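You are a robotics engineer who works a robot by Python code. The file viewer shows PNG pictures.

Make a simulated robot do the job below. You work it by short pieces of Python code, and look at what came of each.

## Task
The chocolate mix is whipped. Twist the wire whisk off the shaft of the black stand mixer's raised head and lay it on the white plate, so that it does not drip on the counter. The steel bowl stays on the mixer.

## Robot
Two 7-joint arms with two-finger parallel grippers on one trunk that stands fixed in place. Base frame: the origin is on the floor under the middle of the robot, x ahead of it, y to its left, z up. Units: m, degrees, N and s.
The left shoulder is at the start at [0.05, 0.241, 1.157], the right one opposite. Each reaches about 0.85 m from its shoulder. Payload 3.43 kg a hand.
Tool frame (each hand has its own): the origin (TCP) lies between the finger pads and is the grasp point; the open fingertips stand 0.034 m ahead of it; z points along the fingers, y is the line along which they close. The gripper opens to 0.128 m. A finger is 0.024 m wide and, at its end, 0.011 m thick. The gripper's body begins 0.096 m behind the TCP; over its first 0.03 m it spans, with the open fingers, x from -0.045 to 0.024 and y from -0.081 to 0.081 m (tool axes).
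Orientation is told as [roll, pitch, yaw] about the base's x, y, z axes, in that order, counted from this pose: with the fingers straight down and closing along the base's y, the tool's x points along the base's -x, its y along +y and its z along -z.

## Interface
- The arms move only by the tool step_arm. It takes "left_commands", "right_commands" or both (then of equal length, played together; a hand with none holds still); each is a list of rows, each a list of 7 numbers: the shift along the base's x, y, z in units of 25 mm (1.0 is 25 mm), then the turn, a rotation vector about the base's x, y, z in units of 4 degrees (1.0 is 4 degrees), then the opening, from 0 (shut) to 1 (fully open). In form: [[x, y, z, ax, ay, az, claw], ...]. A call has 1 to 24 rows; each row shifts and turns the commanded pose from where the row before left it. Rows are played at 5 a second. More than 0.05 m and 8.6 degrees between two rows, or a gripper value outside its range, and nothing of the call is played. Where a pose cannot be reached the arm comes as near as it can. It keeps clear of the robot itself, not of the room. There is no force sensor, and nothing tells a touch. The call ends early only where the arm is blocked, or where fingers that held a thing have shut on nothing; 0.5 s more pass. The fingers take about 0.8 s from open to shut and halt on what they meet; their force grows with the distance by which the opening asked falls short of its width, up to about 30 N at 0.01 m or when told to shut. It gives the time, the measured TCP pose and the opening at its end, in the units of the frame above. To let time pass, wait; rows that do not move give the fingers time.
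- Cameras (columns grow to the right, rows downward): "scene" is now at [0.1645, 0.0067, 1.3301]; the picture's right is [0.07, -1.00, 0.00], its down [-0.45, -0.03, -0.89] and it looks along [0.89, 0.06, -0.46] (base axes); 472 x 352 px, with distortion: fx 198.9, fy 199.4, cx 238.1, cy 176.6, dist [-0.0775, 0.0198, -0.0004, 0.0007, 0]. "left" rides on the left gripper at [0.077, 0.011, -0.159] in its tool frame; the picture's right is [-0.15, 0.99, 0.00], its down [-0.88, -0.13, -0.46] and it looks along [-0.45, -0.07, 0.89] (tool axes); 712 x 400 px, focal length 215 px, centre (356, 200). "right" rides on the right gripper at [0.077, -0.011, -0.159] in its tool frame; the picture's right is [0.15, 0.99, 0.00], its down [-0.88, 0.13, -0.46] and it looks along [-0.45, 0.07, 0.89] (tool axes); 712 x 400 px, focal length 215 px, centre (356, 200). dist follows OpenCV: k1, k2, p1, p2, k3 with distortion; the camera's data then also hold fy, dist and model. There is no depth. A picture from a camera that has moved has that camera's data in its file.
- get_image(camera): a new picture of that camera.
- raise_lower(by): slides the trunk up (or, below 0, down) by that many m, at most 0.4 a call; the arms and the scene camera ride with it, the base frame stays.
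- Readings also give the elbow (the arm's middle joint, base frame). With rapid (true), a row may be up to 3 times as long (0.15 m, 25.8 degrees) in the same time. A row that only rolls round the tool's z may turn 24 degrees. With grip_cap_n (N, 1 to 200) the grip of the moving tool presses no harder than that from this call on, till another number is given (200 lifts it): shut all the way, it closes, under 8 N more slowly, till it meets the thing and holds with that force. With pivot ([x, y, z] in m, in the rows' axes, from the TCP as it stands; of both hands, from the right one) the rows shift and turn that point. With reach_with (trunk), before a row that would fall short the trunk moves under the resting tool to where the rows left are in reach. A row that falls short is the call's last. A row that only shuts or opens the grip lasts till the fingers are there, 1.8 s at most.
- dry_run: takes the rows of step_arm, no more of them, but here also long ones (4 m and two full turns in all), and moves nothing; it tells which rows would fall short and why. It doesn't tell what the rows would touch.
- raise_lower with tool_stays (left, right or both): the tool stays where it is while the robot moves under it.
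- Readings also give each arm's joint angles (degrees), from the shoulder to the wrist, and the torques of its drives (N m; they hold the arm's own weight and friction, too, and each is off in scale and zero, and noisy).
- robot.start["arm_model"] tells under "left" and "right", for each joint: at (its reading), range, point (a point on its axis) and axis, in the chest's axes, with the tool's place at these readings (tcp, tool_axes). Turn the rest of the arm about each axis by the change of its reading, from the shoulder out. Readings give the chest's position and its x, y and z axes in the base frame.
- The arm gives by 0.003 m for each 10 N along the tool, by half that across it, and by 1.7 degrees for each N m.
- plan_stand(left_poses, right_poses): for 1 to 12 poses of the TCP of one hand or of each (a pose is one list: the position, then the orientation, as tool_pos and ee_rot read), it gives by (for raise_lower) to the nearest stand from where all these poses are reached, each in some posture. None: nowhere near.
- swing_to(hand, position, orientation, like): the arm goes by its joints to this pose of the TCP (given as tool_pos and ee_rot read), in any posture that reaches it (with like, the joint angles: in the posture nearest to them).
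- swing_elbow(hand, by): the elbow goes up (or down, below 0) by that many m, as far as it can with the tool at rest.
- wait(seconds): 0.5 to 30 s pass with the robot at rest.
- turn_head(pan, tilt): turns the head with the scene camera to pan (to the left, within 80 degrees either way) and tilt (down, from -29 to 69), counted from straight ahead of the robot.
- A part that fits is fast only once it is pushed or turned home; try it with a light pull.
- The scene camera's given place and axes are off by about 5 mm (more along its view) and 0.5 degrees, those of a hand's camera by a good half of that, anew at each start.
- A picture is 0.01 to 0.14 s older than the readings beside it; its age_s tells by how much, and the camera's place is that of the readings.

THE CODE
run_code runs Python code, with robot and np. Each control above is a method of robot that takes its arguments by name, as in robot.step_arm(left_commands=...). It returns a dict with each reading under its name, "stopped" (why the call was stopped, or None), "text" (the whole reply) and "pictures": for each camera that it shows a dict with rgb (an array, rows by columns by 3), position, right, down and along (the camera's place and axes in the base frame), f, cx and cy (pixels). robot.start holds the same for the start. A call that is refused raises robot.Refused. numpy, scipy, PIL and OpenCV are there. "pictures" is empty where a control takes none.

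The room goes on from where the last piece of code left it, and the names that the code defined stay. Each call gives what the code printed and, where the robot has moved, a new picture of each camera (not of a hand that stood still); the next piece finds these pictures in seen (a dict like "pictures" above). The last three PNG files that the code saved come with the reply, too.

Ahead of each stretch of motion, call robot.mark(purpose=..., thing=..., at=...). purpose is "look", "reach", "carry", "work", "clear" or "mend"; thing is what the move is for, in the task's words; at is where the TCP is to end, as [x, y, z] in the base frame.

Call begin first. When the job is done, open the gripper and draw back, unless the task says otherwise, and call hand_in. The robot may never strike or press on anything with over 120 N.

Request:
begin()

```text
The code runs in /workdir/runs/start0.
clock: 0.0
left_tool_pos: [0.2775, 0.2473, 1.3302]
left_ee_rot: [0.0, 0.0, -0.1]
left_width: 0.1282
left_joint angles: [0.1, 146.4, 43.9, 87.2, -26.0, 115.2, -142.5]
left_joint torques: [4.67, 3.67, 2.45, -4.34, 0.01, 0.04, -0.05]
left_elbow: [0.0646, 0.3984, 1.4232]
right_tool_pos: [0.368, -0.0655, 1.33]
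right_ee_rot: [0.1, 0.0, 0.1]
right_width: 0.128
right_joint angles: [151.0, 9.8, -106.8, 60.6, -34.0, 115.2, -125.4]
right_joint torques: [9.16, 2.39, 2.7, -3.83, -0.02, 0.08, 0.08]
right_elbow: [0.2015, -0.2734, 1.4231]
trunk travel left (down, up): [-0.328, 0.073]
chest position: [0.0006, 0.0004, 1.1561]
chest axes: [[1.0, 0.0, 0.0], [0.0, 1.0, 0.0], [0.0, 0.0, 1.0]]
head pan, tilt: [4.1, 27.1]
at 0 s; pictures: scene, right, left
```

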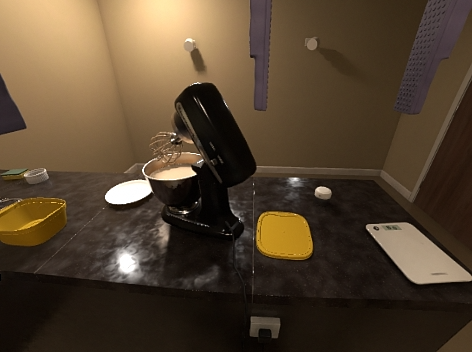

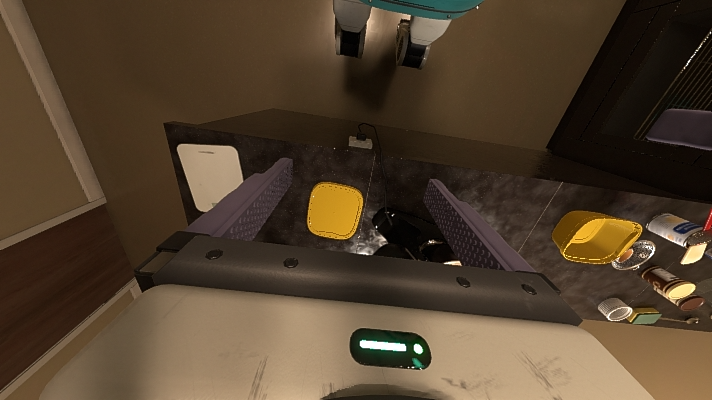

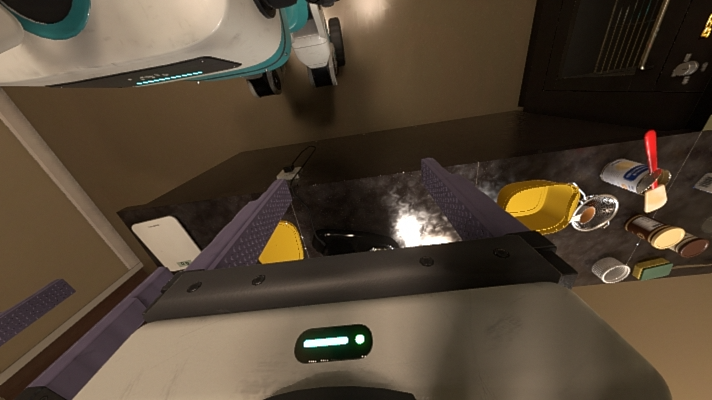

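```python
import cv2, json
from PIL import Image
print(robot.start.keys())
for k,v in robot.start.items():
    if k!='pictures' and k!='text': print(k, v)
P=robot.start['pictures']
for c in P:
    print(c,{k:v for k,v in P[c].items() if k!='rgb'})
def save(rgb,name,box=None,s=4):
    im=Image.fromarray(np.asarray(rgb).astype(np.uint8))
    if box: im=im.crop(box)
    im=im.resize((int(im.width*s),int(im.height*s)),Image.BICUBIC)
    im.save(name)
save(P['scene']['rgb'],'a.png',(90,60,290,260),5)
save(P['scene']['rgb'],'b.png',None,3)
```

```text
dict_keys(['stopped', 'text', 'clock', 'left_tool_pos', 'left_ee_rot', 'left_width', 'left_joint angles', 'left_joint torques', 'left_elbow', 'right_tool_pos', 'right_ee_rot', 'right_width', 'right_joint angles', 'right_joint torques', 'right_elbow', 'trunk travel left (down, up)', 'chest position', 'chest axes', 'head pan, tilt', 'pictures', 'arm_model'])
stopped None
clock 0.0
left_tool_pos [0.2775, 0.2473, 1.3302]
left_ee_rot [0.0, 0.0, -0.1]
left_width 0.1282
left_joint angles [0.1, 146.4, 43.9, 87.2, -26.0, 115.2, -142.5]
left_joint torques [4.67, 3.67, 2.45, -4.34, 0.01, 0.04, -0.05]
left_elbow [0.0646, 0.3984, 1.4232]
right_tool_pos [0.368, -0.0655, 1.33]
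right_ee_rot [0.1, 0.0, 0.1]
right_width 0.128
right_joint angles [151.0, 9.8, -106.8, 60.6, -34.0, 115.2, -125.4]
right_joint torques [9.16, 2.39, 2.7, -3.83, -0.02, 0.08, 0.08]
right_elbow [0.2015, -0.2734, 1.4231]
trunk travel left (down, up) [-0.328, 0.073]
chest position [0.0006, 0.0004, 1.1561]
chest axes [[1.0, 0.0, 0.0], [0.0, 1.0, 0.0], [0.0, 0.0, 1.0]]
head pan, tilt [4.1, 27.1]
arm_model {'left': {'at': [0.13, 146.43, 43.93, 87.2, -26.01, 115.16, -142.54], 'range': [[-66.0, 170.0], [-23.0, 147.0], [-147.0, 147.0], [2.0, 144.0], [-164.0, 164.0], [-115.0, 115.0], [-172.0, 172.0]], 'point': [[0.05, 0.1768, 0.0], [0.05, 0.2412, 0.0], [0.0498, 0.2926, 0.0775], [0.0638, 0.401, 0.266], [0.132, 0.3598, 0.3231], [0.2786, 0.2475, 0.4099], [0.2786, 0.2475, 0.3549]], 'axis': [[0.0, -1.0, 0.0], [1.0, 0.0, 0.0022], [0.0018, -0.5529, -0.8332], [0.6947, 0.6001, -0.3966], [-0.7183, 0.5505, -0.4254], [0.6082, 0.7938, 0.0002], [-0.0003, 0.0, 1.0]], 'slides': [False, False, False, False, False, False, False], 'tcp': [0.2787, 0.2475, 0.1739], 'tool_axes': [[-1.0, 0.0, -0.0003], [0.0, 1.0, 0.0], [0.0003, 0.0, -1.0]]}, 'right': {'at': [151.04, 9.81, -106.84, 60.6, -34.05, 115.16, -125.37], 'range': [[-66.0, 170.0], [-23.0, 147.0], [-147.0, 147.0], [2.0, 144.0], [-164.0, 164.0], [-115.0, 115.0], [-172.0, 172.0]], 'point': [[0.05, -0.1767, 0.0], [0.05, -0.2411, 0.0], [0.0944, -0.257, 0.0802], [0.2046, -0.2751, 0.2673], [0.2599, -0.2165, 0.3231], [0.3668, -0.0659, 0.4099], [0.3668, -0.0659, 0.3549]], 'axis': [[0.0, -1.0, 0.0], [0.8749, 0.0, -0.4843], [0.4772, -0.1703, 0.8621], [-0.8135, 0.2855, 0.5067], [0.5239, 0.7381, 0.4252], [-0.8154, 0.5788, -0.0001], [0.0001, 0.0, -1.0]], 'slides': [False, False, False, False, False, False, False], 'tcp': [0.3668, -0.0659, 0.1739], 'tool_axes': [[-1.0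, -0.0001, -0.0001], [-0.0001, 1.0, 0.0], [0.0001, 0.0, -1.0]]}}
scene {'position': array([0.1645, 0.0067, 1.3301]), 'right': array([ 0.0709, -0.9975,  0.    ]), 'down': array([-0.454 , -0.0323, -0.8904]), 'along': array([ 0.8882,  0.0631, -0.4551]), 'f': 198.9, 'cx': 238.1, 'cy': 176.6, 'fy': 199.4, 'dist': array([-0.0775,  0.0198, -0.0004,  0.0007,  0.    ]), 'model': 'radial', 'age_s': 0.102}
right {'position': array([ 0.2909, -0.0771,  1.4892]), 'right': array([-1.454e-01,  9.894e-01, -7.000e-04]), 'down': array([0.881 , 0.1298, 0.4549]), 'along': array([ 0.4502,  0.0654, -0.8905]), 'f': 215.2, 'cx': 356.0, 'cy': 200.0, 'age_s': 0.122}
left {'position': array([0.2034, 0.2592, 1.4887]), 'right': array([1.464e-01, 9.892e-01, 4.000e-04]), 'down': array([ 0.8802, -0.1304,  0.4564]), 'along': array([ 0.4515, -0.0665, -0.8898]), 'f': 215.2, 'cx': 356.0, 'cy': 200.0, 'age_s': 0.118}
at 0 s; pictures: a.png, b.png
```

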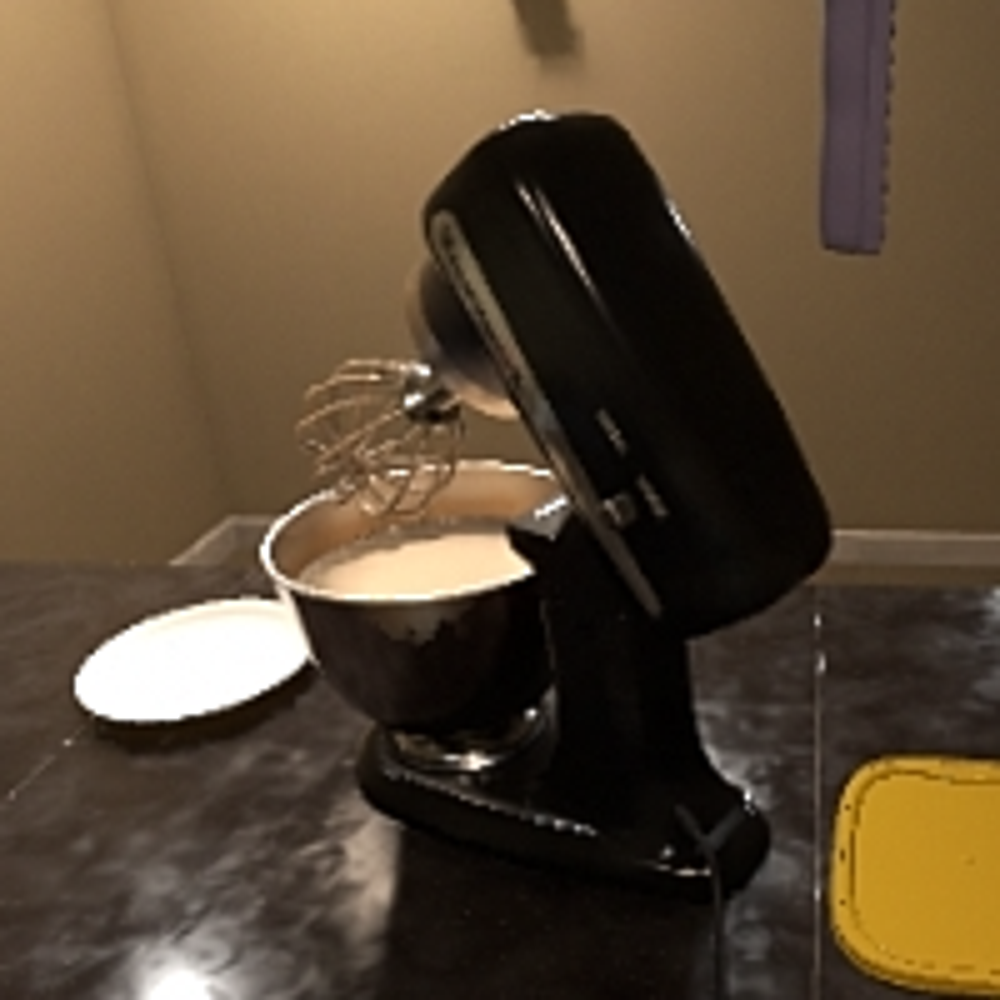

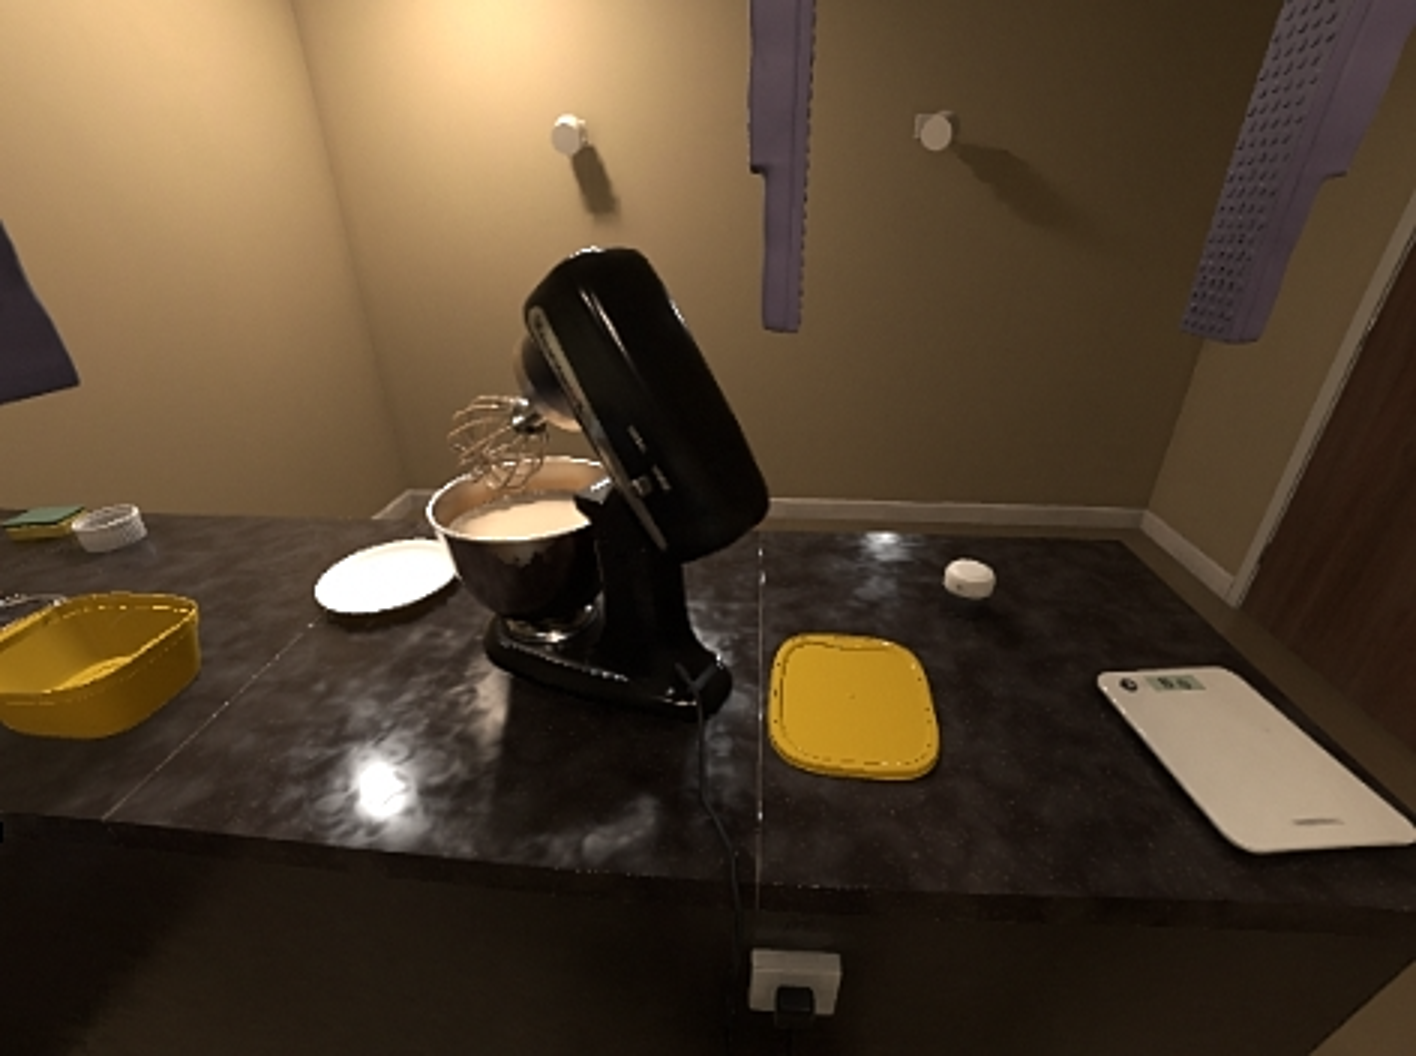

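```python
def bright(rgb,g=0.55):
    return (255*(np.asarray(rgb)/255.)**g).astype(np.uint8)
def savegrid(rgb,name,box,s=5,g=0.7,step=10):
    from PIL import ImageDraw
    im=Image.fromarray(bright(rgb,g)).crop(box)
    im=im.resize((int(im.width*s),int(im.height*s)),Image.BICUBIC)
    d=ImageDraw.Draw(im)
    for x in range((box[0]//step+1)*step,box[2],step):
        X=(x-box[0]+0.5)*s
        d.line([(X,0),(X,8)],fill=(0,255,255)); d.text((X+2,8),str(x),fill=(0,255,255))
    for y in range((box[1]//step+1)*step,box[3],step):
        Y=(y-box[1]+0.5)*s
        d.line([(0,Y),(8,Y)],fill=(0,255,255)); d.text((10,Y-5),str(y),fill=(0,255,255))
    im.save(name)
savegrid(P['right']['rgb'],'a.png',(160,110,480,290),4.5,0.6,20)
savegrid(P['left']['rgb'],'b.png',(110,140,480,290),4,0.6,20)
savegrid(P['scene']['rgb'],'c.png',(130,70,270,250),7,0.5,10)
```

```text
at 0 s; pictures: a.png, b.png, c.png
```

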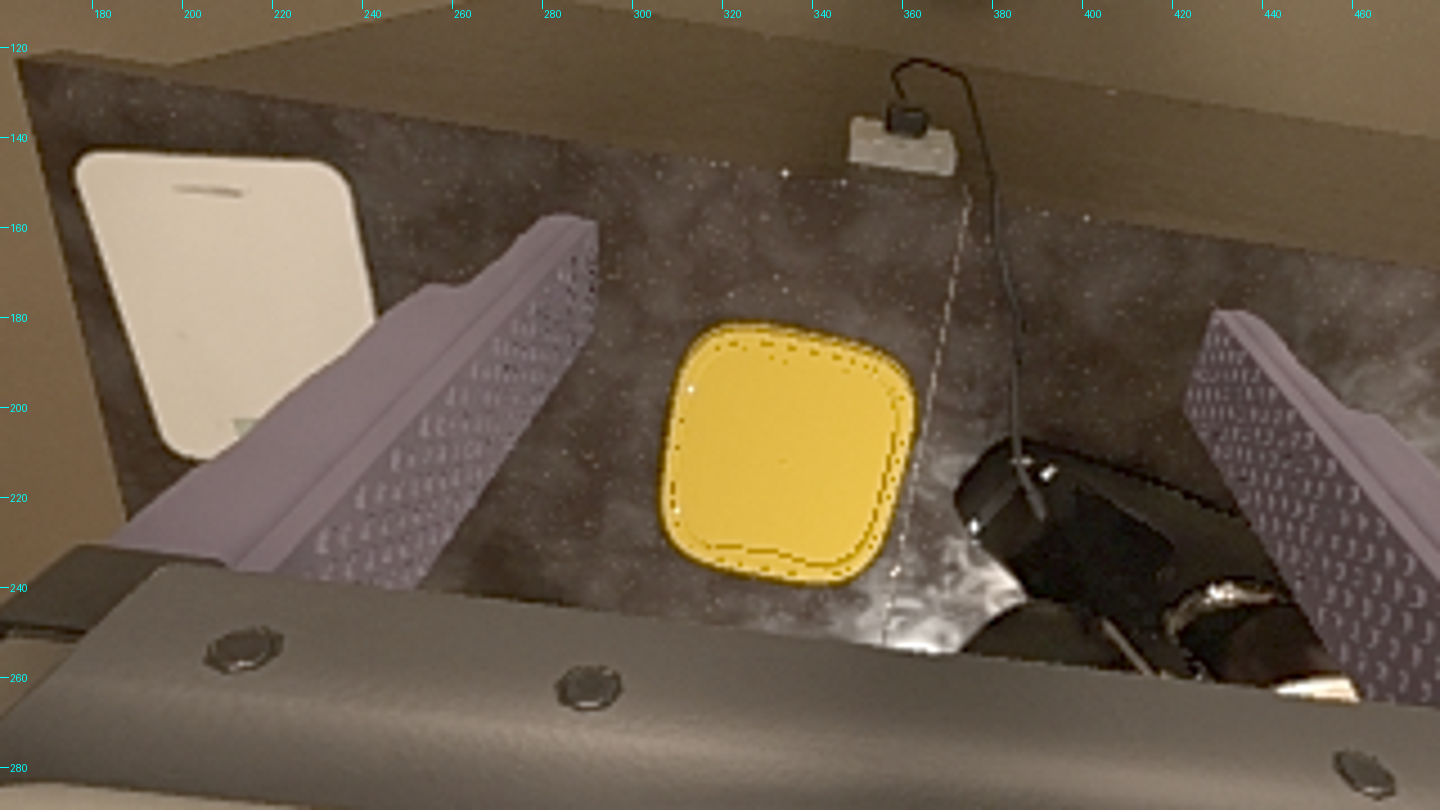

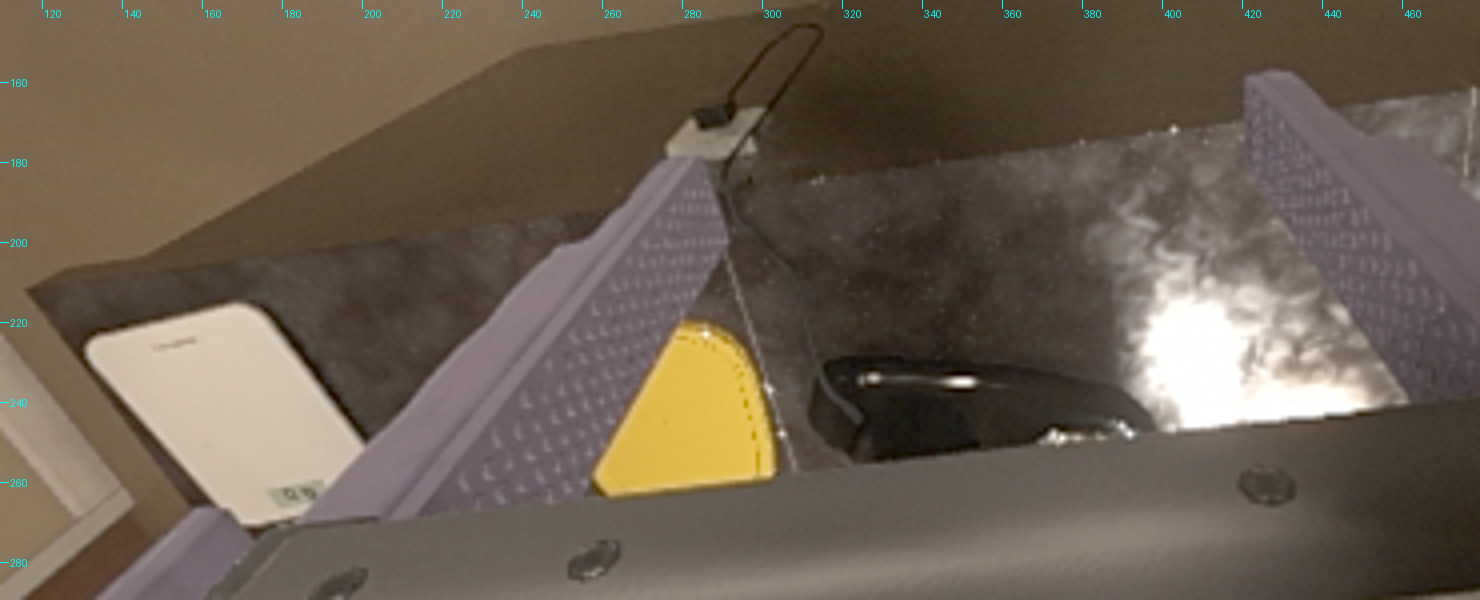

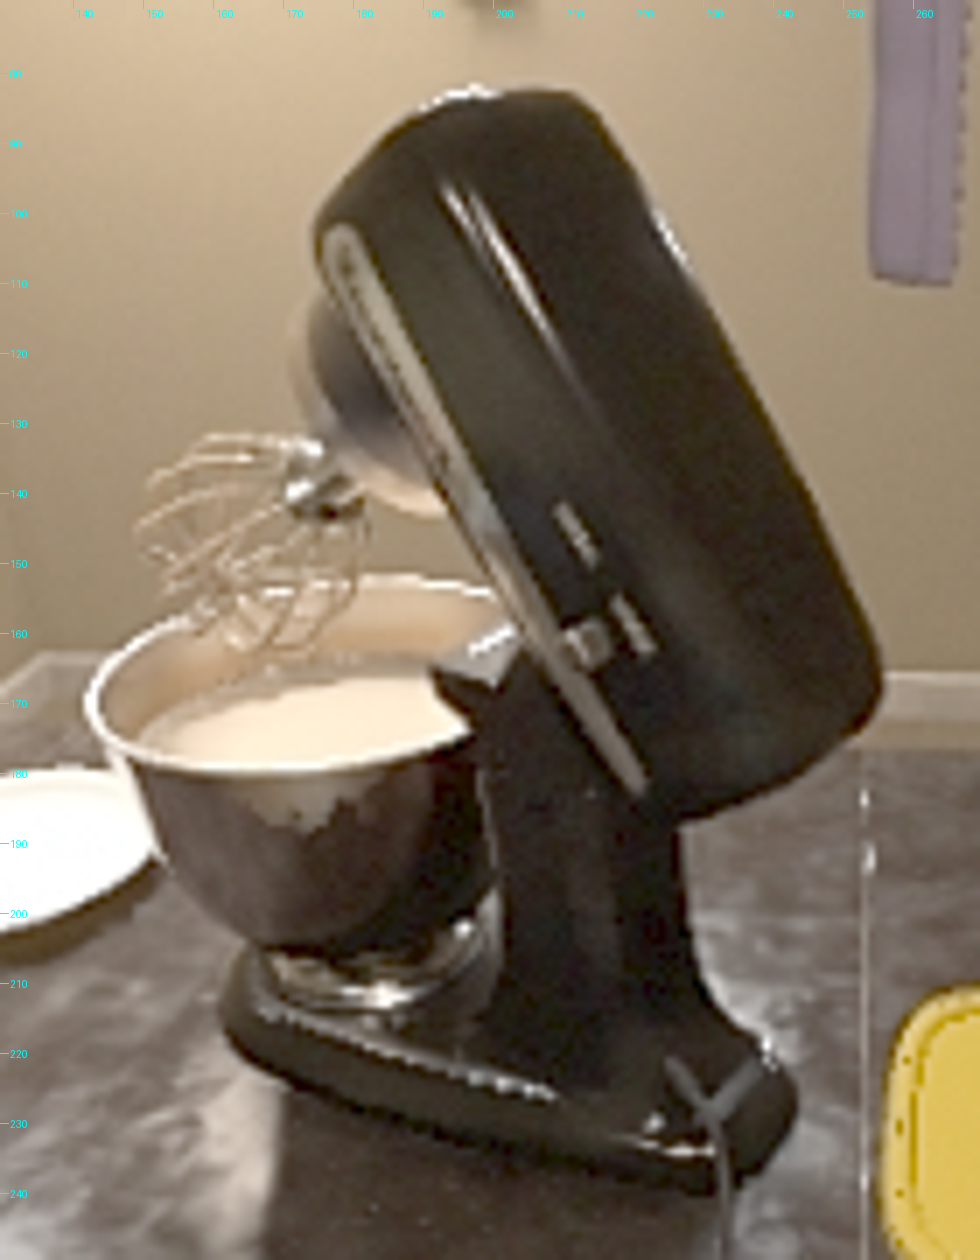

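```python
from scipy.spatial.transform import Rotation as Rot
from scipy.optimize import least_squares
np.set_printoptions(precision=4,suppress=True)
def ray(c,u,v):
    if 'dist' in c:
        K=np.array([[c['f'],0,c['cx']],[0,c['fy'],c['cy']],[0,0,1]])
        x,y=cv2.undistortPointsIter(np.array([[[u,v]]],float),K,np.array(c['dist']),None,None,(3,100,1e-9))[0,0]
    else:
        x=(u-c['cx'])/c['f']; y=(v-c['cy'])/c['f']
    d=x*np.array(c['right'])+y*np.array(c['down'])+np.array(c['along'])
    return np.array(c['position']),d/np.linalg.norm(d)
def proj(c,p):
    p=np.atleast_2d(p)-np.array(c['position'])
    X=p@np.array(c['right']);Y=p@np.array(c['down']);Z=p@np.array(c['along'])
    x=X/Z;y=Y/Z
    if 'dist' in c:
        k1,k2,p1,p2,k3=c['dist'];r2=x*x+y*y
        k=1+k1*r2+k2*r2**2+k3*r2**3
        x,y=x*k+2*p1*x*y+p2*(r2+2*x*x), y*k+p1*(r2+2*y*y)+2*p2*x*y
        return np.stack([c['f']*x+c['cx'],c['fy']*y+c['cy']],1)
    return np.stack([c['f']*x+c['cx'],c['f']*y+c['cy']],1)
def tri(obs):
    A=np.zeros((3,3));b=np.zeros(3)
    for c,u,v in obs:
        o,d=ray(c,u,v);M=np.eye(3)-np.outer(d,d);A+=M;b+=M@o
    p=np.linalg.solve(A,b)
    return p,[np.round(proj(c,p)[0]-[u,v],1) for c,u,v in obs]
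def onz(c,u,v,z):
    o,d=ray(c,u,v);return o+d*(z-o[2])/d[2]
S0,R0,L0=P['scene'],P['right'],P['left']
print('lid c',tri([(S0,283.7,231.7),(R0,333.3,212)]))
print('scale logo',tri([(S0,438.7,273.5),(R0,205.8,151.8),(L0,153.3,225.5)]))
print('cord',tri([(S0,225.5,221.5),(R0,390.5,223.5),(L0,324.5,245)]))
print('cord2',tri([(S0,231.7,229),(R0,386,212.5),(L0,315.7,235)]))
```

```text
lid c (array([ 0.6405, -0.1   ,  0.9003]), [array([-0.4, -0.2]), array([-0.4, -0.2])])
scale logo (array([ 0.5024, -0.4689,  0.8967]), [array([-2.9,  1.4]), array([-0.4, -0.1]), array([-2.4,  1.1])])
cord (array([0.6475, 0.0843, 0.9187]), [array([-1.2,  1.3]), array([-0.2,  0.4]), array([-0.9,  0.9])])
cord2 (array([0.6081, 0.0622, 0.9198]), [array([-1.7,  2.6]), array([0.1, 0.1]), array([-1.4,  2.5])])
at 0 s; pictures: none, as the robot has not moved
```

```python
zc=0.885
for n,(u,v) in dict(pl_l=(105,197),pl_f=(119,204),pl_b=(140,179.7),pl_r=(152,192),foot1=(161,216),foot2=(170,226),foot3=(229,240),foot4=(243,230),edge1=(253,291),edge2=(35,273),far=(253,177),far2=(140,173), ybox=(30,245)).items():
    print(n,onz(S0,u,v,zc+(0.015 if n[:2]=='pl' else 0)))
rim=[(142,170),(145,175.5),(155,178.8),(170,179.7),(185,177.7),(195,174.5),(146,163.5),(155,157.5),(175,152.5),(190,152.5),(199,154.5)]
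def fitc(pts):
    pts=np.array(pts);A=np.c_[2*pts[:,:2],np.ones(len(pts))];s=np.linalg.lstsq(A,(pts[:,:2]**2).sum(1),rcond=None)[0]
    r=np.sqrt(s[2]+s[0]**2+s[1]**2);return s[:2],r,np.std(np.linalg.norm(pts[:,:2]-s[:2],axis=1))
for z in (1.04,1.06,1.08,1.10):
    print(z,fitc([onz(S0,u,v,z) for u,v in rim]))
for z in (0.91,0.92,0.93):
    print(z,fitc([onz(S0,u,v,z) for u,v in [(167,207),(171,211.5),(180,213.7),(190,212),(197,207),(199,202)]]))
savegrid(S0['rgb'],'a.png',(95,160,175,220),12,1.0,10)
savegrid(S0['rgb'],'b.png',(140,105,210,175),15,0.8,10)
```

```text
pl_l [0.7834 0.5946 0.9   ]
pl_f [0.7418 0.5053 0.9   ]
pl_b [0.9392 0.5239 0.9   ]
pl_r [0.8374 0.4157 0.9   ]
foot1 [0.7047 0.3223 0.885 ]
foot2 [0.6558 0.27   0.885 ]
foot3 [0.6089 0.0661 0.885 ]
foot4 [0.6562 0.0257 0.885 ]
edge1 [ 0.4492 -0.008   0.885 ]
edge2 [0.4415 0.5613 0.885 ]
far [ 1.0341 -0.0047  0.885 ]
far2 [1.0377 0.5802 0.885 ]
ybox [0.5276 0.6741 0.885 ]
1.04 (array([0.8167, 0.281 ]), np.float64(0.12288991147900419), np.float64(0.003005954140299396))
1.06 (array([0.7717, 0.2621]), np.float64(0.1144176666338475), np.float64(0.002798718418803404))
1.08 (array([0.7268, 0.2432]), np.float64(0.10594542178869033), np.float64(0.002591482697307422))
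1.1 (array([0.6818, 0.2243]), np.float64(0.09747317694353479), np.float64(0.002384246975811425))
0.91 (array([0.7492, 0.2502]), np.float64(0.057406059970669374), np.float64(0.0009603785511818925))
0.92 (array([0.7353, 0.2444]), np.float64(0.056039574372705375), np.float64(0.0009375178382282391))
0.93 (array([0.7214, 0.2386]), np.float64(0.05467308877473536), np.float64(0.0009146571252746445))
at 0 s; pictures: a.png, b.png
```

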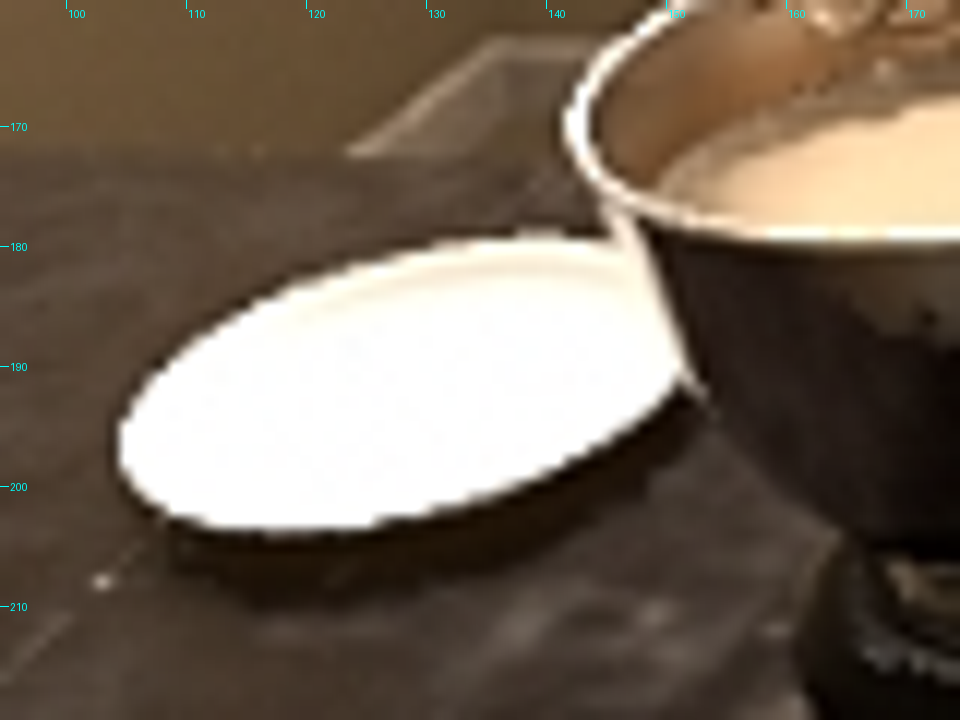

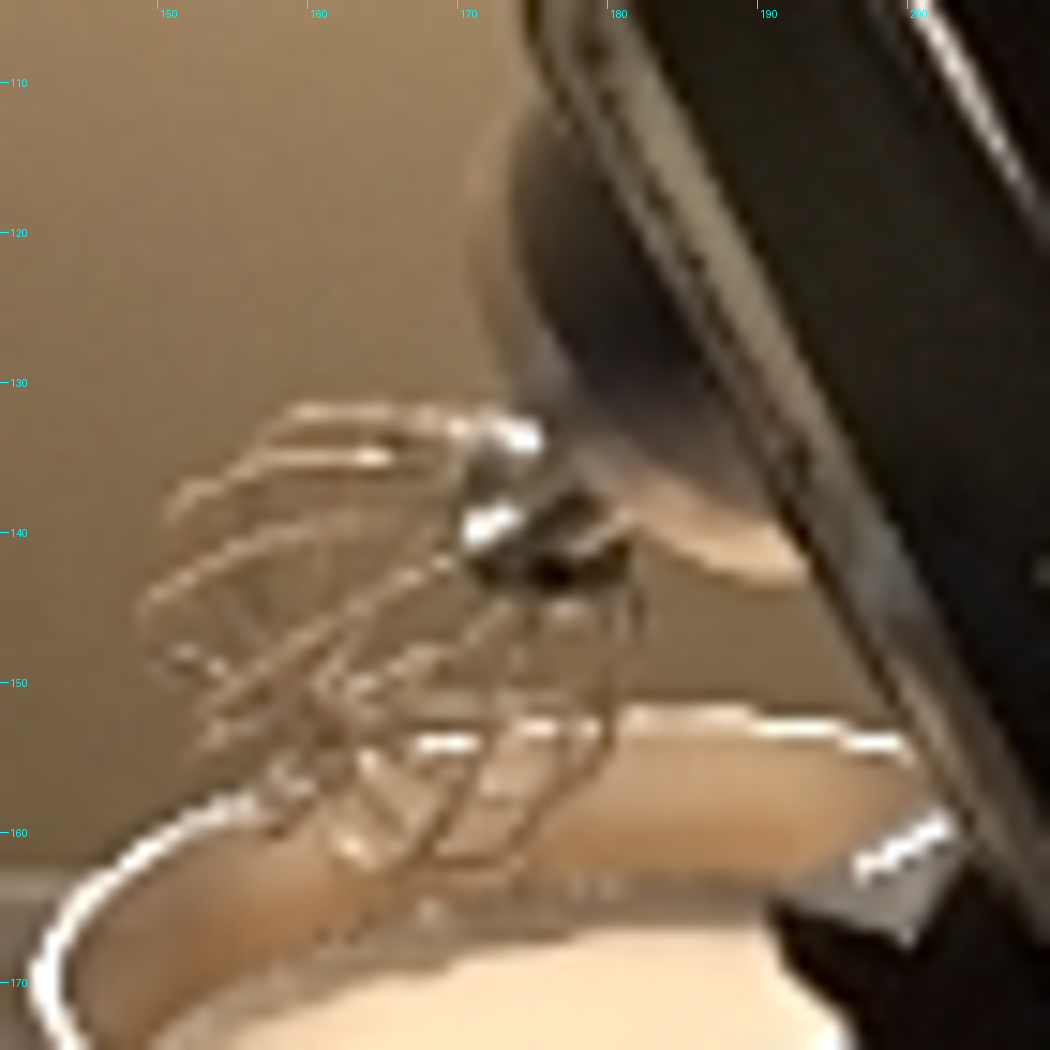

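```python
plate_px=[(104.3,196.5),(106,200.5),(112,203.4),(120,203.8),(130,202.3),(140,198.6),(148,193.8),(106,192),(112,186.7),(120,182.7),(130,180),(140,179.3)]
for z in (0.895,0.905,0.915):
    print(z,fitc([onz(S0,u,v,z) for u,v in plate_px]))
az=np.radians(62); m=np.array([np.cos(az),np.sin(az),0]); nrm=np.array([m[1],-m[0],0]); B=np.array([0.73,0.243,1.08])
def onplane(c,u,v,p0,n):
    o,d=ray(c,u,v);return o+d*((p0-o)@n)/(d@n)
for n,(u,v) in dict(hub=(176,138),tip=(158,155),plan=(184,127),top=(196,82)).items():
    print(n,onplane(S0,u,v,B,nrm))
a=onplane(S0,180,108,B-0.06*nrm,nrm);b=onplane(S0,220,181,B-0.06*nrm,nrm);print(a,b,np.degrees(np.arctan2((a-b)[2],(a-b)@m)))
AM=robot.start['arm_model']['left']
def fk(q,chest=np.array([0,0,1.1561]),M=AM,full=False):
    R=np.eye(3);t=np.zeros(3);pts=[]
    for i in range(7):
        ax=np.array(M['axis'][i]);ax=ax/np.linalg.norm(ax);p=np.array(M['point'][i])
        pts.append(R@p+t+chest)
        Ri=Rot.from_rotvec(ax*np.radians(q[i]-M['at'][i])).as_matrix()
        t=R@(p-Ri@p)+t;R=R@Ri
    P_=R@np.array(M['tcp'])+t+chest;Rt=R@np.array(M['tool_axes']).T
    return (P_,Rt,pts) if full else (P_,Rt)
R0t=np.diag([-1.,1,-1])
def rpy2R(r): return Rot.from_euler('xyz',r,degrees=True).as_matrix()@R0t
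def R2rpy(R): return Rot.from_matrix(R@R0t.T).as_euler('xyz',degrees=True)
lo,hi=np.array(AM['range']).T
def ik(p,R,q0,cz=1.1561,w=0.0005):
    def f(q):
        P_,Rt=fk(q,np.array([0,0,cz]))
        return np.r_[(P_-p)*100,Rot.from_matrix(Rt@R.T).as_rotvec()*20,(q-q0)*w]
    s=least_squares(f,np.clip(q0,lo+1e-3,hi-1e-3),bounds=(lo,hi))
    r=f(s.x);return s.x,np.linalg.norm(r[:3])/100,np.degrees(np.linalg.norm(r[3:6])/20)
q0=np.array(robot.start['left_joint angles'])
print(fk(q0))
for q4 in (2,10,20,30,40):
    q=q0.copy();q[3]=q4;_,_,pts=fk(q,full=True);print(q4,np.linalg.norm(pts[5]-pts[1]))
```

```text
0.895 (array([0.8518, 0.5272]), np.float64(0.10123019108505096), np.float64(0.001826283309897292))
0.905 (array([0.836 , 0.5152]), np.float64(0.098903595105158), np.float64(0.0017843094346985434))
0.915 (array([0.8202, 0.5033]), np.float64(0.09657699912526761), np.float64(0.0017423355594997998))
hub [0.7241 0.232  1.1654]
tip [0.7731 0.3241 1.0908]
plan [0.7055 0.1969 1.2028]
top [0.6779 0.145  1.3188]
[0.6248 0.173  1.2655] [0.5747 0.0788 1.1067] 56.122325709824125
(array([0.2787, 0.2478, 1.3298]), array([[-1.    , -0.0011, -0.0012],
       [-0.0011,  1.    , -0.0002],
       [ 0.0012, -0.0002, -1.    ]]))
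2 0.6105904990398252
10 0.6111518500420025
20 0.6076686414167535
30 0.5995619613321629
40 0.586893558343438
at 0 s; pictures: none, as the robot has not moved
```

```python
H=np.array([0.724,0.232,1.165]);t=np.radians(55)
A=np.sin(t)*m+np.array([0,0,-np.cos(t)])
def gframe(A,nrm,phi,lean=0):
    z=Rot.from_rotvec(A*np.radians(phi)).apply(nrm);x=A;y=np.cross(z,x)
    R=np.c_[x,y,z]
    return R@Rot.from_euler('y',lean,degrees=True).as_matrix()
for cz in (1.156,1.06):
    print('cz',cz)
    q=q0.copy()
    # continuation from the start
    p0,Rs=fk(q0,np.array([0,0,cz]));Rg=gframe(A,nrm,0);pg=H-0.1*Rg[:,2]
    rv=Rot.from_matrix(Rg@Rs.T).as_rotvec()
    for s in np.linspace(0,1,16)[1:]:
        q,e,er=ik(p0+(pg-p0)*s,Rot.from_rotvec(rv*s).as_matrix()@Rs,q,cz)
    print('pre',q.round(0),e,er,np.degrees(np.linalg.norm(rv)))
    qq=q
    for sg in (1,-1):
        q=qq
        for phi in (0,15,30,45,60,75):
            R=gframe(A,nrm,sg*phi);q,e,er=ik(H,R,q,cz);print(sg*phi,R[:,2].round(2),q.round(0),round(e,4),round(er,1),fk(q,np.array([0,0,cz]),full=True)[2][3].round(2))
def pframe(yaw,pitch,roll=0):
    z=np.array([np.cos(np.radians(pitch))*np.cos(np.radians(yaw)),np.cos(np.radians(pitch))*np.sin(np.radians(yaw)),-np.sin(np.radians(pitch))])
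    x=np.array([-np.sin(np.radians(yaw)),np.cos(np.radians(yaw)),0]);y=np.cross(z,x)
    return np.c_[x,y,z]@Rot.from_euler('z',roll,degrees=True).as_matrix()
for p,R in (([0.82,0.46,0.935],pframe(15,30)),([0.80,0.46,0.935],pframe(15,40)),([0.84,0.46,0.935],pframe(15,25))):
    print(robot.plan_stand(left_poses=[list(p)+list(R2rpy(R)),list(H)+list(R2rpy(gframe(A,nrm,0)))])['text'])
```

```text
cz 1.156
pre [ -66.  109.   66.  104. -164.    2. -154.] 0.004674589424226023 3.349819978909543 116.13432007810795
0 [ 0.88 -0.47  0.  ] [ -66.  129.   62.   85. -164.    1. -145.] 0.0095 6.8 [0.24 0.47 1.23]
15 [ 0.78 -0.58 -0.21] [ -60.  134.   50.   75. -164.  -17. -139.] 0.0 0.0 [0.25 0.45 1.26]
30 [ 0.63 -0.66 -0.41] [ -55.  147.   35.   57. -164.  -42. -126.] 0.0 0.0 [0.28 0.4  1.29]
45 [ 0.43 -0.69 -0.58] [ -56.  147.   33.   52. -164.  -53. -126.] 0.0219 9.0 [0.28 0.4  1.29]
60 [ 0.21 -0.67 -0.71] [ -56.  147.   31.   50. -164.  -61. -125.] 0.0447 18.8 [0.28 0.4  1.29]
75 [-0.03 -0.61 -0.79] [ -57.  147.   30.   48. -164.  -69. -123.] 0.0673 28.7 [0.28 0.4  1.29]
0 [ 0.88 -0.47  0.  ] [ -66.  129.   62.   85. -164.    1. -145.] 0.0095 6.8 [0.24 0.47 1.23]
-15 [ 0.92 -0.32  0.21] [ -66.  129.   65.   90. -164.   15. -144.] 0.0229 17.8 [0.24 0.47 1.23]
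-30 [ 0.9  -0.15  0.41] [ -66.  132.   67.   94. -164.   33. -139.] 0.0338 28.8 [0.26 0.46 1.24]
-45 [0.81 0.03 0.58] [ -56.  147.   51.   97. -164.   62. -110.] 0.0387 36.3 [0.28 0.4  1.29]
-60 [0.67 0.2  0.71] [ -58.  147.   53.   99. -164.   73. -103.] 0.0556 42.6 [0.28 0.4  1.29]
-75 [0.49 0.37 0.79] [ -59.  147.   54.  100. -164.   82.  -95.] 0.0779 48.5 [0.29 0.4  1.29]
cz 1.06
pre [ -42.  115.   49.  101. -135.    1. -172.] 3.9866570396155147e-07 0.0002787051621498592 116.13432007810795
0 [ 0.88 -0.47  0.  ] [ -60.  131.   63.   82. -134.   -0. -172.] 0.0 0.0 [0.24 0.47 1.16]
15 [ 0.78 -0.58 -0.21] [ -43.  146.   29.   68. -146.  -27. -137.] 0.0 0.0 [0.24 0.41 1.24]
30 [ 0.63 -0.66 -0.41] [ -48.  147.   34.   55. -164.  -45. -121.] 0.0114 4.7 [0.26 0.4  1.23]
45 [ 0.43 -0.69 -0.58] [ -49.  147.   33.   50. -164.  -56. -120.] 0.0338 13.7 [0.26 0.4  1.22]
60 [ 0.21 -0.67 -0.71] [ -50.  147.   32.   48. -164.  -64. -119.] 0.0566 23.1 [0.26 0.4  1.22]
75 [-0.03 -0.61 -0.79] [ -50.  147.   32.   46. -164.  -72. -117.] 0.0794 32.7 [0.27 0.4  1.22]
0 [ 0.88 -0.47  0.  ] [ -60.  131.   63.   82. -134.   -0. -172.] 0.0 0.0 [0.24 0.47 1.16]
-15 [ 0.92 -0.32  0.21] [ -66.  129.   74.   88. -164.   15. -146.] 0.0115 9.2 [0.24 0.47 1.14]
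-30 [ 0.9  -0.15  0.41] [ -66.  131.   76.   91. -164.   30. -144.] 0.024 20.5 [0.25 0.46 1.14]
-45 [0.81 0.03 0.58] [ -50.  147.   52.   94. -164.   58. -112.] 0.0303 29.5 [0.26 0.4  1.22]
-60 [0.67 0.2  0.71] [ -51.  147.   54.   96. -164.   69. -108.] 0.0463 36.3 [0.27 0.4  1.22]
-75 [0.49 0.37 0.79] [ -52.  147.   55.   98. -164.   78. -101.] 0.0679 43.1 [0.27 0.4  1.22]
by: None
by: None
by: None
at 0 s; pictures: scene
```

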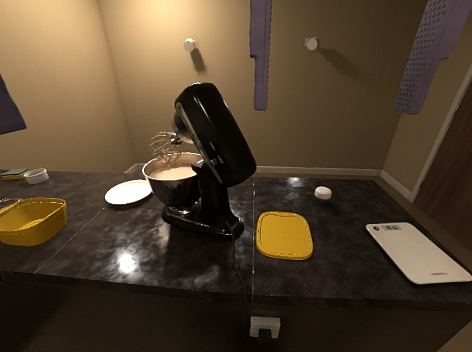

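```python
def ps(*poses):
    r=robot.plan_stand(left_poses=[[float(x) for x in list(p)+list(R2rpy(R))] for p,R in poses]);return r['by']
flip=np.diag([-1.,-1,1])
for phi in (-45,-30,-15,0,15,30,45,60):
    print(phi,ps((H,gframe(A,nrm,phi))),ps((H,gframe(A,nrm,phi)@flip)))
for x in (0.76,0.78,0.80,0.82,0.84):
    print(x,[(pt,ps(([x,0.46,0.935],pframe(15,pt))),ps(([x,0.46,0.935],pframe(15,pt)@flip))) for pt in (10,20,30,40,50)])
```

```text
-45 -0.1 -0.1
-30 0.0 0.0
-15 0.0 0.0
0 0.0 0.0
15 0.0 0.0
30 0.0 0.0
45 None None
60 None None
0.76 [(10, -0.2, -0.2), (20, -0.1, -0.1), (30, -0.1, -0.1), (40, 0.0, 0.0), (50, None, None)]
0.78 [(10, -0.2, -0.2), (20, -0.1, -0.1), (30, -0.1, -0.1), (40, None, None), (50, None, None)]
0.8 [(10, -0.2, -0.2), (20, -0.1, -0.1), (30, -0.1, -0.1), (40, None, None), (50, None, None)]
0.82 [(10, -0.2, -0.2), (20, -0.1, -0.1), (30, None, None), (40, None, None), (50, None, None)]
0.84 [(10, None, None), (20, None, None), (30, None, None), (40, None, None), (50, None, None)]
at 0 s; pictures: scene
```

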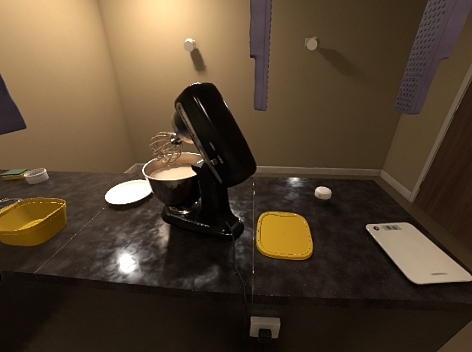

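```python
rng=np.random.default_rng(0)
cz=1.075
def margin(q): return np.min(np.minimum(q-lo,hi-q))
def sols(p,R,cz,n=30):
    out=[]
    for i in range(n):
        q,e,er=ik(np.array(p),R,rng.uniform(lo,hi),cz)
        if e<0.001 and er<0.5: out.append(q)
    out.sort(key=lambda q:fk(q,np.array([0,0,cz]),full=True)[2][3][2])
    return out
for nm,p,R in (('g',H,gframe(A,nrm,0)),('place',[0.79,0.45,0.93],pframe(10,35)),('place2',[0.76,0.48,0.92],pframe(18,50,90))):
    print(nm,R.round(2).T)
    for q in sols(p,R,cz):
        print(q.round(0),round(margin(q)),fk(q,np.array([0,0,cz]),full=True)[2][3].round(2))
```

```text
g [[ 0.38  0.72 -0.57]
 [ 0.27  0.51  0.82]
 [ 0.88 -0.47  0.  ]]
[ 59.  16.   0.  82.  51. -58. -77.] 39 [0.32 0.33 0.94]
[ 59.  18.  -3.  82.  53. -56. -75.] 41 [0.31 0.34 0.94]
[  64.   -4.   24.   83. -146.   73.   86.] 18 [0.34 0.23 0.95]
[  68.  -11.   34.   83. -153.   77.   78.] 11 [0.34 0.19 0.97]
[  75.  -20.   49.   83. -164.   81.   67.] 0 [0.34 0.15 1.01]
[ 79.  48. -56.  82.  75. -25. -52.] 62 [0.27 0.46 1.04]
[ 83.  50. -62.  82.  76. -22. -50.] 62 [0.26 0.47 1.06]
[  93.   52.  -78.   83. -100.   15.  135.] 37 [0.26 0.47 1.09]
[105.  52. -96.  83. -98.   7. 142.] 30 [0.25 0.47 1.13]
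[ 115.   51. -112.   83. -137.    1. -172.] 0 [0.24 0.47 1.16]
[ 115.   51. -112.   83. -137.    1. -172.] 0 [0.24 0.47 1.16]
[ 115.   51. -112.   83. -137.    1. -172.] 0 [0.24 0.47 1.16]
[ -65.  129.   68.   83. -148.    1. -161.] 1 [0.24 0.47 1.16]
[ 116.   51. -113.   83. -164.    1. -145.] 0 [0.24 0.47 1.16]
[ 116.   51. -113.   82.  -14.   -1.   65.] 34 [0.24 0.47 1.16]
[-64. 129.  66.  83. -32.  -1.  84.] 2 [0.24 0.47 1.16]
[-62. 130.  64.  82. 112.   1. -60.] 4 [0.24 0.47 1.17]
[-61. 130.  62.  83. -74.  -2. 127.] 5 [0.24 0.47 1.17]
[-57. 132.  55.  83. -81.  -6. 138.] 9 [0.24 0.46 1.19]
[-54. 133.  51.  83. -82.  -8. 141.] 12 [0.24 0.46 1.2 ]
[-48. 138.  39.  82. 100.  14. -33.] 9 [0.24 0.44 1.22]
[ 135.   39. -147.   82.  102.   18.  -30.] 0 [0.24 0.43 1.24]
[ 133.  -13.  142.   83.  -41.  -68. -170.] 2 [0.28 0.18 1.27]
[134. -12. 144.  83. 138.  67.   8.] 3 [0.28 0.19 1.27]
[135. -10. 147.  83. 136.  65.   7.] 0 [0.28 0.2  1.28]
place [[-0.17  0.98  0.  ]
 [ 0.56  0.1   0.82]
 [ 0.81  0.14 -0.57]]
[ 65.  17.   4.  46.  10. -58. -97.] 40 [0.33 0.34 0.97]
[  65.   21.   -5.   46. -164.   57.   88.] 0 [0.32 0.35 0.97]
[ 66.  25. -14.  46.  22. -56. -88.] 44 [0.32 0.37 0.98]
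[ 69.  32. -34.  46.  36. -52. -79.] 44 [0.31 0.4  1.  ]
[ 74.   1.  49.  46. 157.  55.  60.] 7 [0.35 0.26 1.  ]
[ 74.   0.  51.  46. 155.  55.  59.] 9 [0.35 0.26 1.  ]
[ 81.  -4.  71.  46. 141.  51.  50.] 19 [0.36 0.24 1.04]
[  81.   39.  -69.   46. -124.   43.  112.] 40 [0.3  0.42 1.04]
[ 85.  40. -80.  46.  63. -40. -65.] 44 [0.3  0.43 1.06]
[ 87.  40. -85.  46.  65. -39. -64.] 44 [0.3  0.43 1.06]
[ 87.  40. -85.  46.  65. -39. -64.] 44 [0.3  0.43 1.06]
[  89.   40.  -90.   46. -112.   37.  117.] 44 [0.3  0.43 1.07]
[  92.   40.  -97.   46. -108.   35.  118.] 44 [0.3  0.43 1.08]
[ 101.   38. -122.   46.   89.  -27.  -59.] 25 [0.3  0.42 1.11]
[102.  -1. 125.  46. 101.  32.  33.] 22 [0.36 0.25 1.13]
[107.   3. 138.  46.  88.  26.  32.] 9 [0.35 0.27 1.15]
place2 [[ 0.73  0.24  0.64]
 [ 0.31 -0.95  0.  ]
 [ 0.61  0.2  -0.77]]
[  77.   23.  -13.   31. -164.   68.    5.] 0 [0.33 0.36 1.03]
[ 78.  13.  23.  31. 164.  68.  -6.] 0 [0.35 0.32 1.03]
[ 78.  12.  28.  31. -21. -67. 172.] 0 [0.35 0.31 1.03]
[ 78.  12.  28.  31. -21. -67. 172.] 0 [0.35 0.31 1.03]
[ 78.  12.  28.  31. -21. -67. 172.] 0 [0.35 0.31 1.03]
[ 78.  12.  28.  31. -21. -67. 172.] 0 [0.35 0.31 1.03]
[  78.   26.  -26.   31.   27.  -67. -172.] 0 [0.33 0.37 1.03]
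[  85.   32.  -61.   31. -125.   61.   16.] 29 [0.32 0.39 1.06]
[ 88.   4.  73.  31. 118.  59. -19.] 27 [0.36 0.28 1.07]
[  89.   34.  -76.   31. -113.   57.   18.] 29 [0.32 0.4  1.07]
[ 91.   3.  85.  31. -74. -55. 160.] 12 [0.36 0.28 1.08]
[ 92.   3.  89.  31. -77. -55. 159.] 13 [0.36 0.28 1.09]
[ 93.   3.  91.  31. 101.  54. -21.] 26 [0.36 0.28 1.09]
[  94.   34.  -95.   31.   82.  -53. -161.] 11 [0.32 0.4  1.09]
[ 95.  34. -97.  31. -97.  53.  19.] 29 [0.32 0.4  1.09]
[  95.   34. -100.   31.  -94.   52.   19.] 29 [0.32 0.4  1.1 ]
[ 95.   3.  98.  31.  93.  52. -21.] 26 [0.36 0.28 1.1 ]
[  97.   34. -107.   31.  -88.   50.   19.] 29 [0.32 0.4  1.1 ]
[  98.   33. -110.   31.  -85.   49.   19.] 29 [0.32 0.4  1.11]
[  98.   33. -111.   31.  -85.   49.   19.] 29 [0.32 0.4  1.11]
[ 102.   31. -127.   31.  -70.   45.   18.] 20 [0.32 0.39 1.12]
[104.   8. 136.  31.  52.  41. -17.] 11 [0.35 0.3  1.14]
[ 106.   28. -147.   31.  -49.   41.   14.] 0 [0.32 0.38 1.14]
[ 106.   28. -147.   31.  -49.   41.   14.] 0 [0.32 0.38 1.14]
at 0 s; pictures: none, as the robot has not moved
```

```python
Rg=gframe(A,nrm,0)
p1=np.array([0.49,0.37,1.19])
q1,e,er=ik(p1,Rg,np.array([55,30,-25,110,60,-45,-60.]),cz);print(q1.round(0),e,er,R2rpy(Rg))
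for s in np.linspace(0,1,11):
    P_,R_,pts=fk(q0+(q1-q0)*s,np.array([0,0,cz]),full=True);print(round(s,1),P_.round(2),R_[:,2].round(2),pts[3].round(2),pts[5].round(2))
def rows_between(pa,Ra,pb,Rb,g,n=None,vmax=0.03,amax=6):
    d=np.array(pb)-np.array(pa);rv=np.degrees(Rot.from_matrix(Rb@Ra.T).as_rotvec())
    if n is None: n=int(max(1,np.ceil(np.linalg.norm(d)/vmax),np.ceil(np.linalg.norm(rv)/amax)))
    return [[float(x) for x in list(d/n/0.025)+list(rv/n/4)+[g]] for i in range(n)]
ps0=np.array(robot.start['left_tool_pos']);Rs0=rpy2R(robot.start['left_ee_rot'])
r=robot.dry_run(left_commands=rows_between(ps0,Rs0,p1,Rg,1,4)+rows_between(p1,Rg,H,Rg,1,2)+rows_between(H,Rg,H,gframe(A,nrm,30),1,1))
print(r['text'])
```

```text
[ 34.  45.  30. 117.  81. -75. -63.] 5.676919210258868e-07 5.8767525518999406e-05 [  90.  -35. -118.]
0.0 [0.28 0.25 1.25] [-0. -0. -1.] [0.06 0.4  1.34] [0.28 0.25 1.48]
0.1 [0.3  0.2  1.27] [ 0.15 -0.47 -0.87] [0.05 0.45 1.31] [0.26 0.31 1.48]
0.2 [0.3  0.18 1.34] [ 0.24 -0.82 -0.51] [0.04 0.48 1.27] [0.25 0.37 1.46]
0.3 [0.3  0.19 1.42] [ 0.29 -0.96 -0.03] [0.04 0.51 1.22] [0.24 0.42 1.43]
0.4 [0.31 0.26 1.49] [ 0.32 -0.84  0.43] [0.04 0.54 1.17] [0.23 0.46 1.39]
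0.5 [0.32 0.36 1.53] [ 0.39 -0.56  0.73] [0.05 0.55 1.12] [0.23 0.49 1.35]
0.6 [0.36 0.45 1.51] [ 0.53 -0.23  0.82] [0.07 0.55 1.07] [0.23 0.51 1.32]
0.7 [0.41 0.51 1.44] [ 0.71 -0.01  0.71] [0.09 0.54 1.02] [0.24 0.51 1.28]
0.8 [0.46 0.51 1.35] [0.88 0.01 0.47] [0.12 0.53 0.97] [0.25 0.51 1.24]
0.9 [0.49 0.46 1.26] [ 0.96 -0.17  0.22] [0.15 0.5  0.94] [0.27 0.5  1.21]
1.0 [0.49 0.37 1.19] [ 0.88 -0.47 -0.  ] [0.18 0.47 0.91] [0.28 0.48 1.19]
left hand would fall short: row 3, 4, 5, 6, 7 (row 3: joint 7 at its end (1 is at the shoulder); short by 0.044 m and 19.0 degrees; another posture of the arm reaches the last pose; with reach_with the robot looks for a place from which the rows are in reach)
at 0 s; pictures: scene
```

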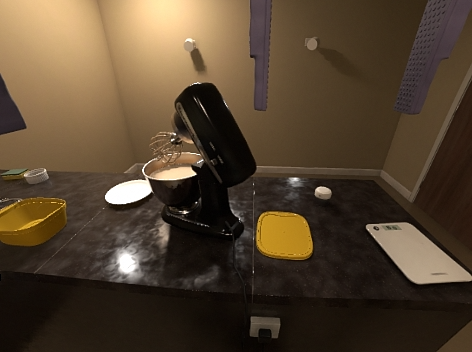

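```python
robot.mark(purpose="reach",thing="wire whisk",at=[0.49,0.37,1.19])
r=robot.raise_lower(by=-0.08);print(r['text'])
S1=robot.get_image(camera='scene')['pictures']['scene']
savegrid(S1['rgb'],'a.png',(125,70,215,160),12,0.8,10)
```

```text
clock: 1.5
left_tool_pos: [0.2783, 0.2465, 1.2525]
left_ee_rot: [0.0, 0.0, -0.1]
left_width: 0.1282
left_joint angles: [0.0, 146.4, 44.1, 87.1, -26.0, 115.3, -142.5]
left_joint torques: [5.15, 3.14, 2.11, -4.08, -0.08, -0.03, 0.0]
left_elbow: [0.0619, 0.402, 1.3429]
right_tool_pos: [0.3662, -0.0659, 1.2507]
right_ee_rot: [0.1, 0.0, 0.1]
right_width: 0.128
right_joint angles: [151.1, 9.7, -106.9, 60.6, -34.0, 115.2, -125.4]
right_joint torques: [8.68, 2.59, 2.81, -3.42, -0.08, -0.05, 0.14]
right_elbow: [0.2027, -0.2738, 1.3436]
trunk travel left (down, up): [-0.248, 0.153]
chest position: [-0.0006, -0.0004, 1.0772]
chest axes: [[1.0, 0.0, 0.0002], [0.0, 1.0, 0.0001], [-0.0002, -0.0001, 1.0]]
head pan, tilt: [4.1, 27.1]
at 2 s; pictures: scene, right, left, a.png
```

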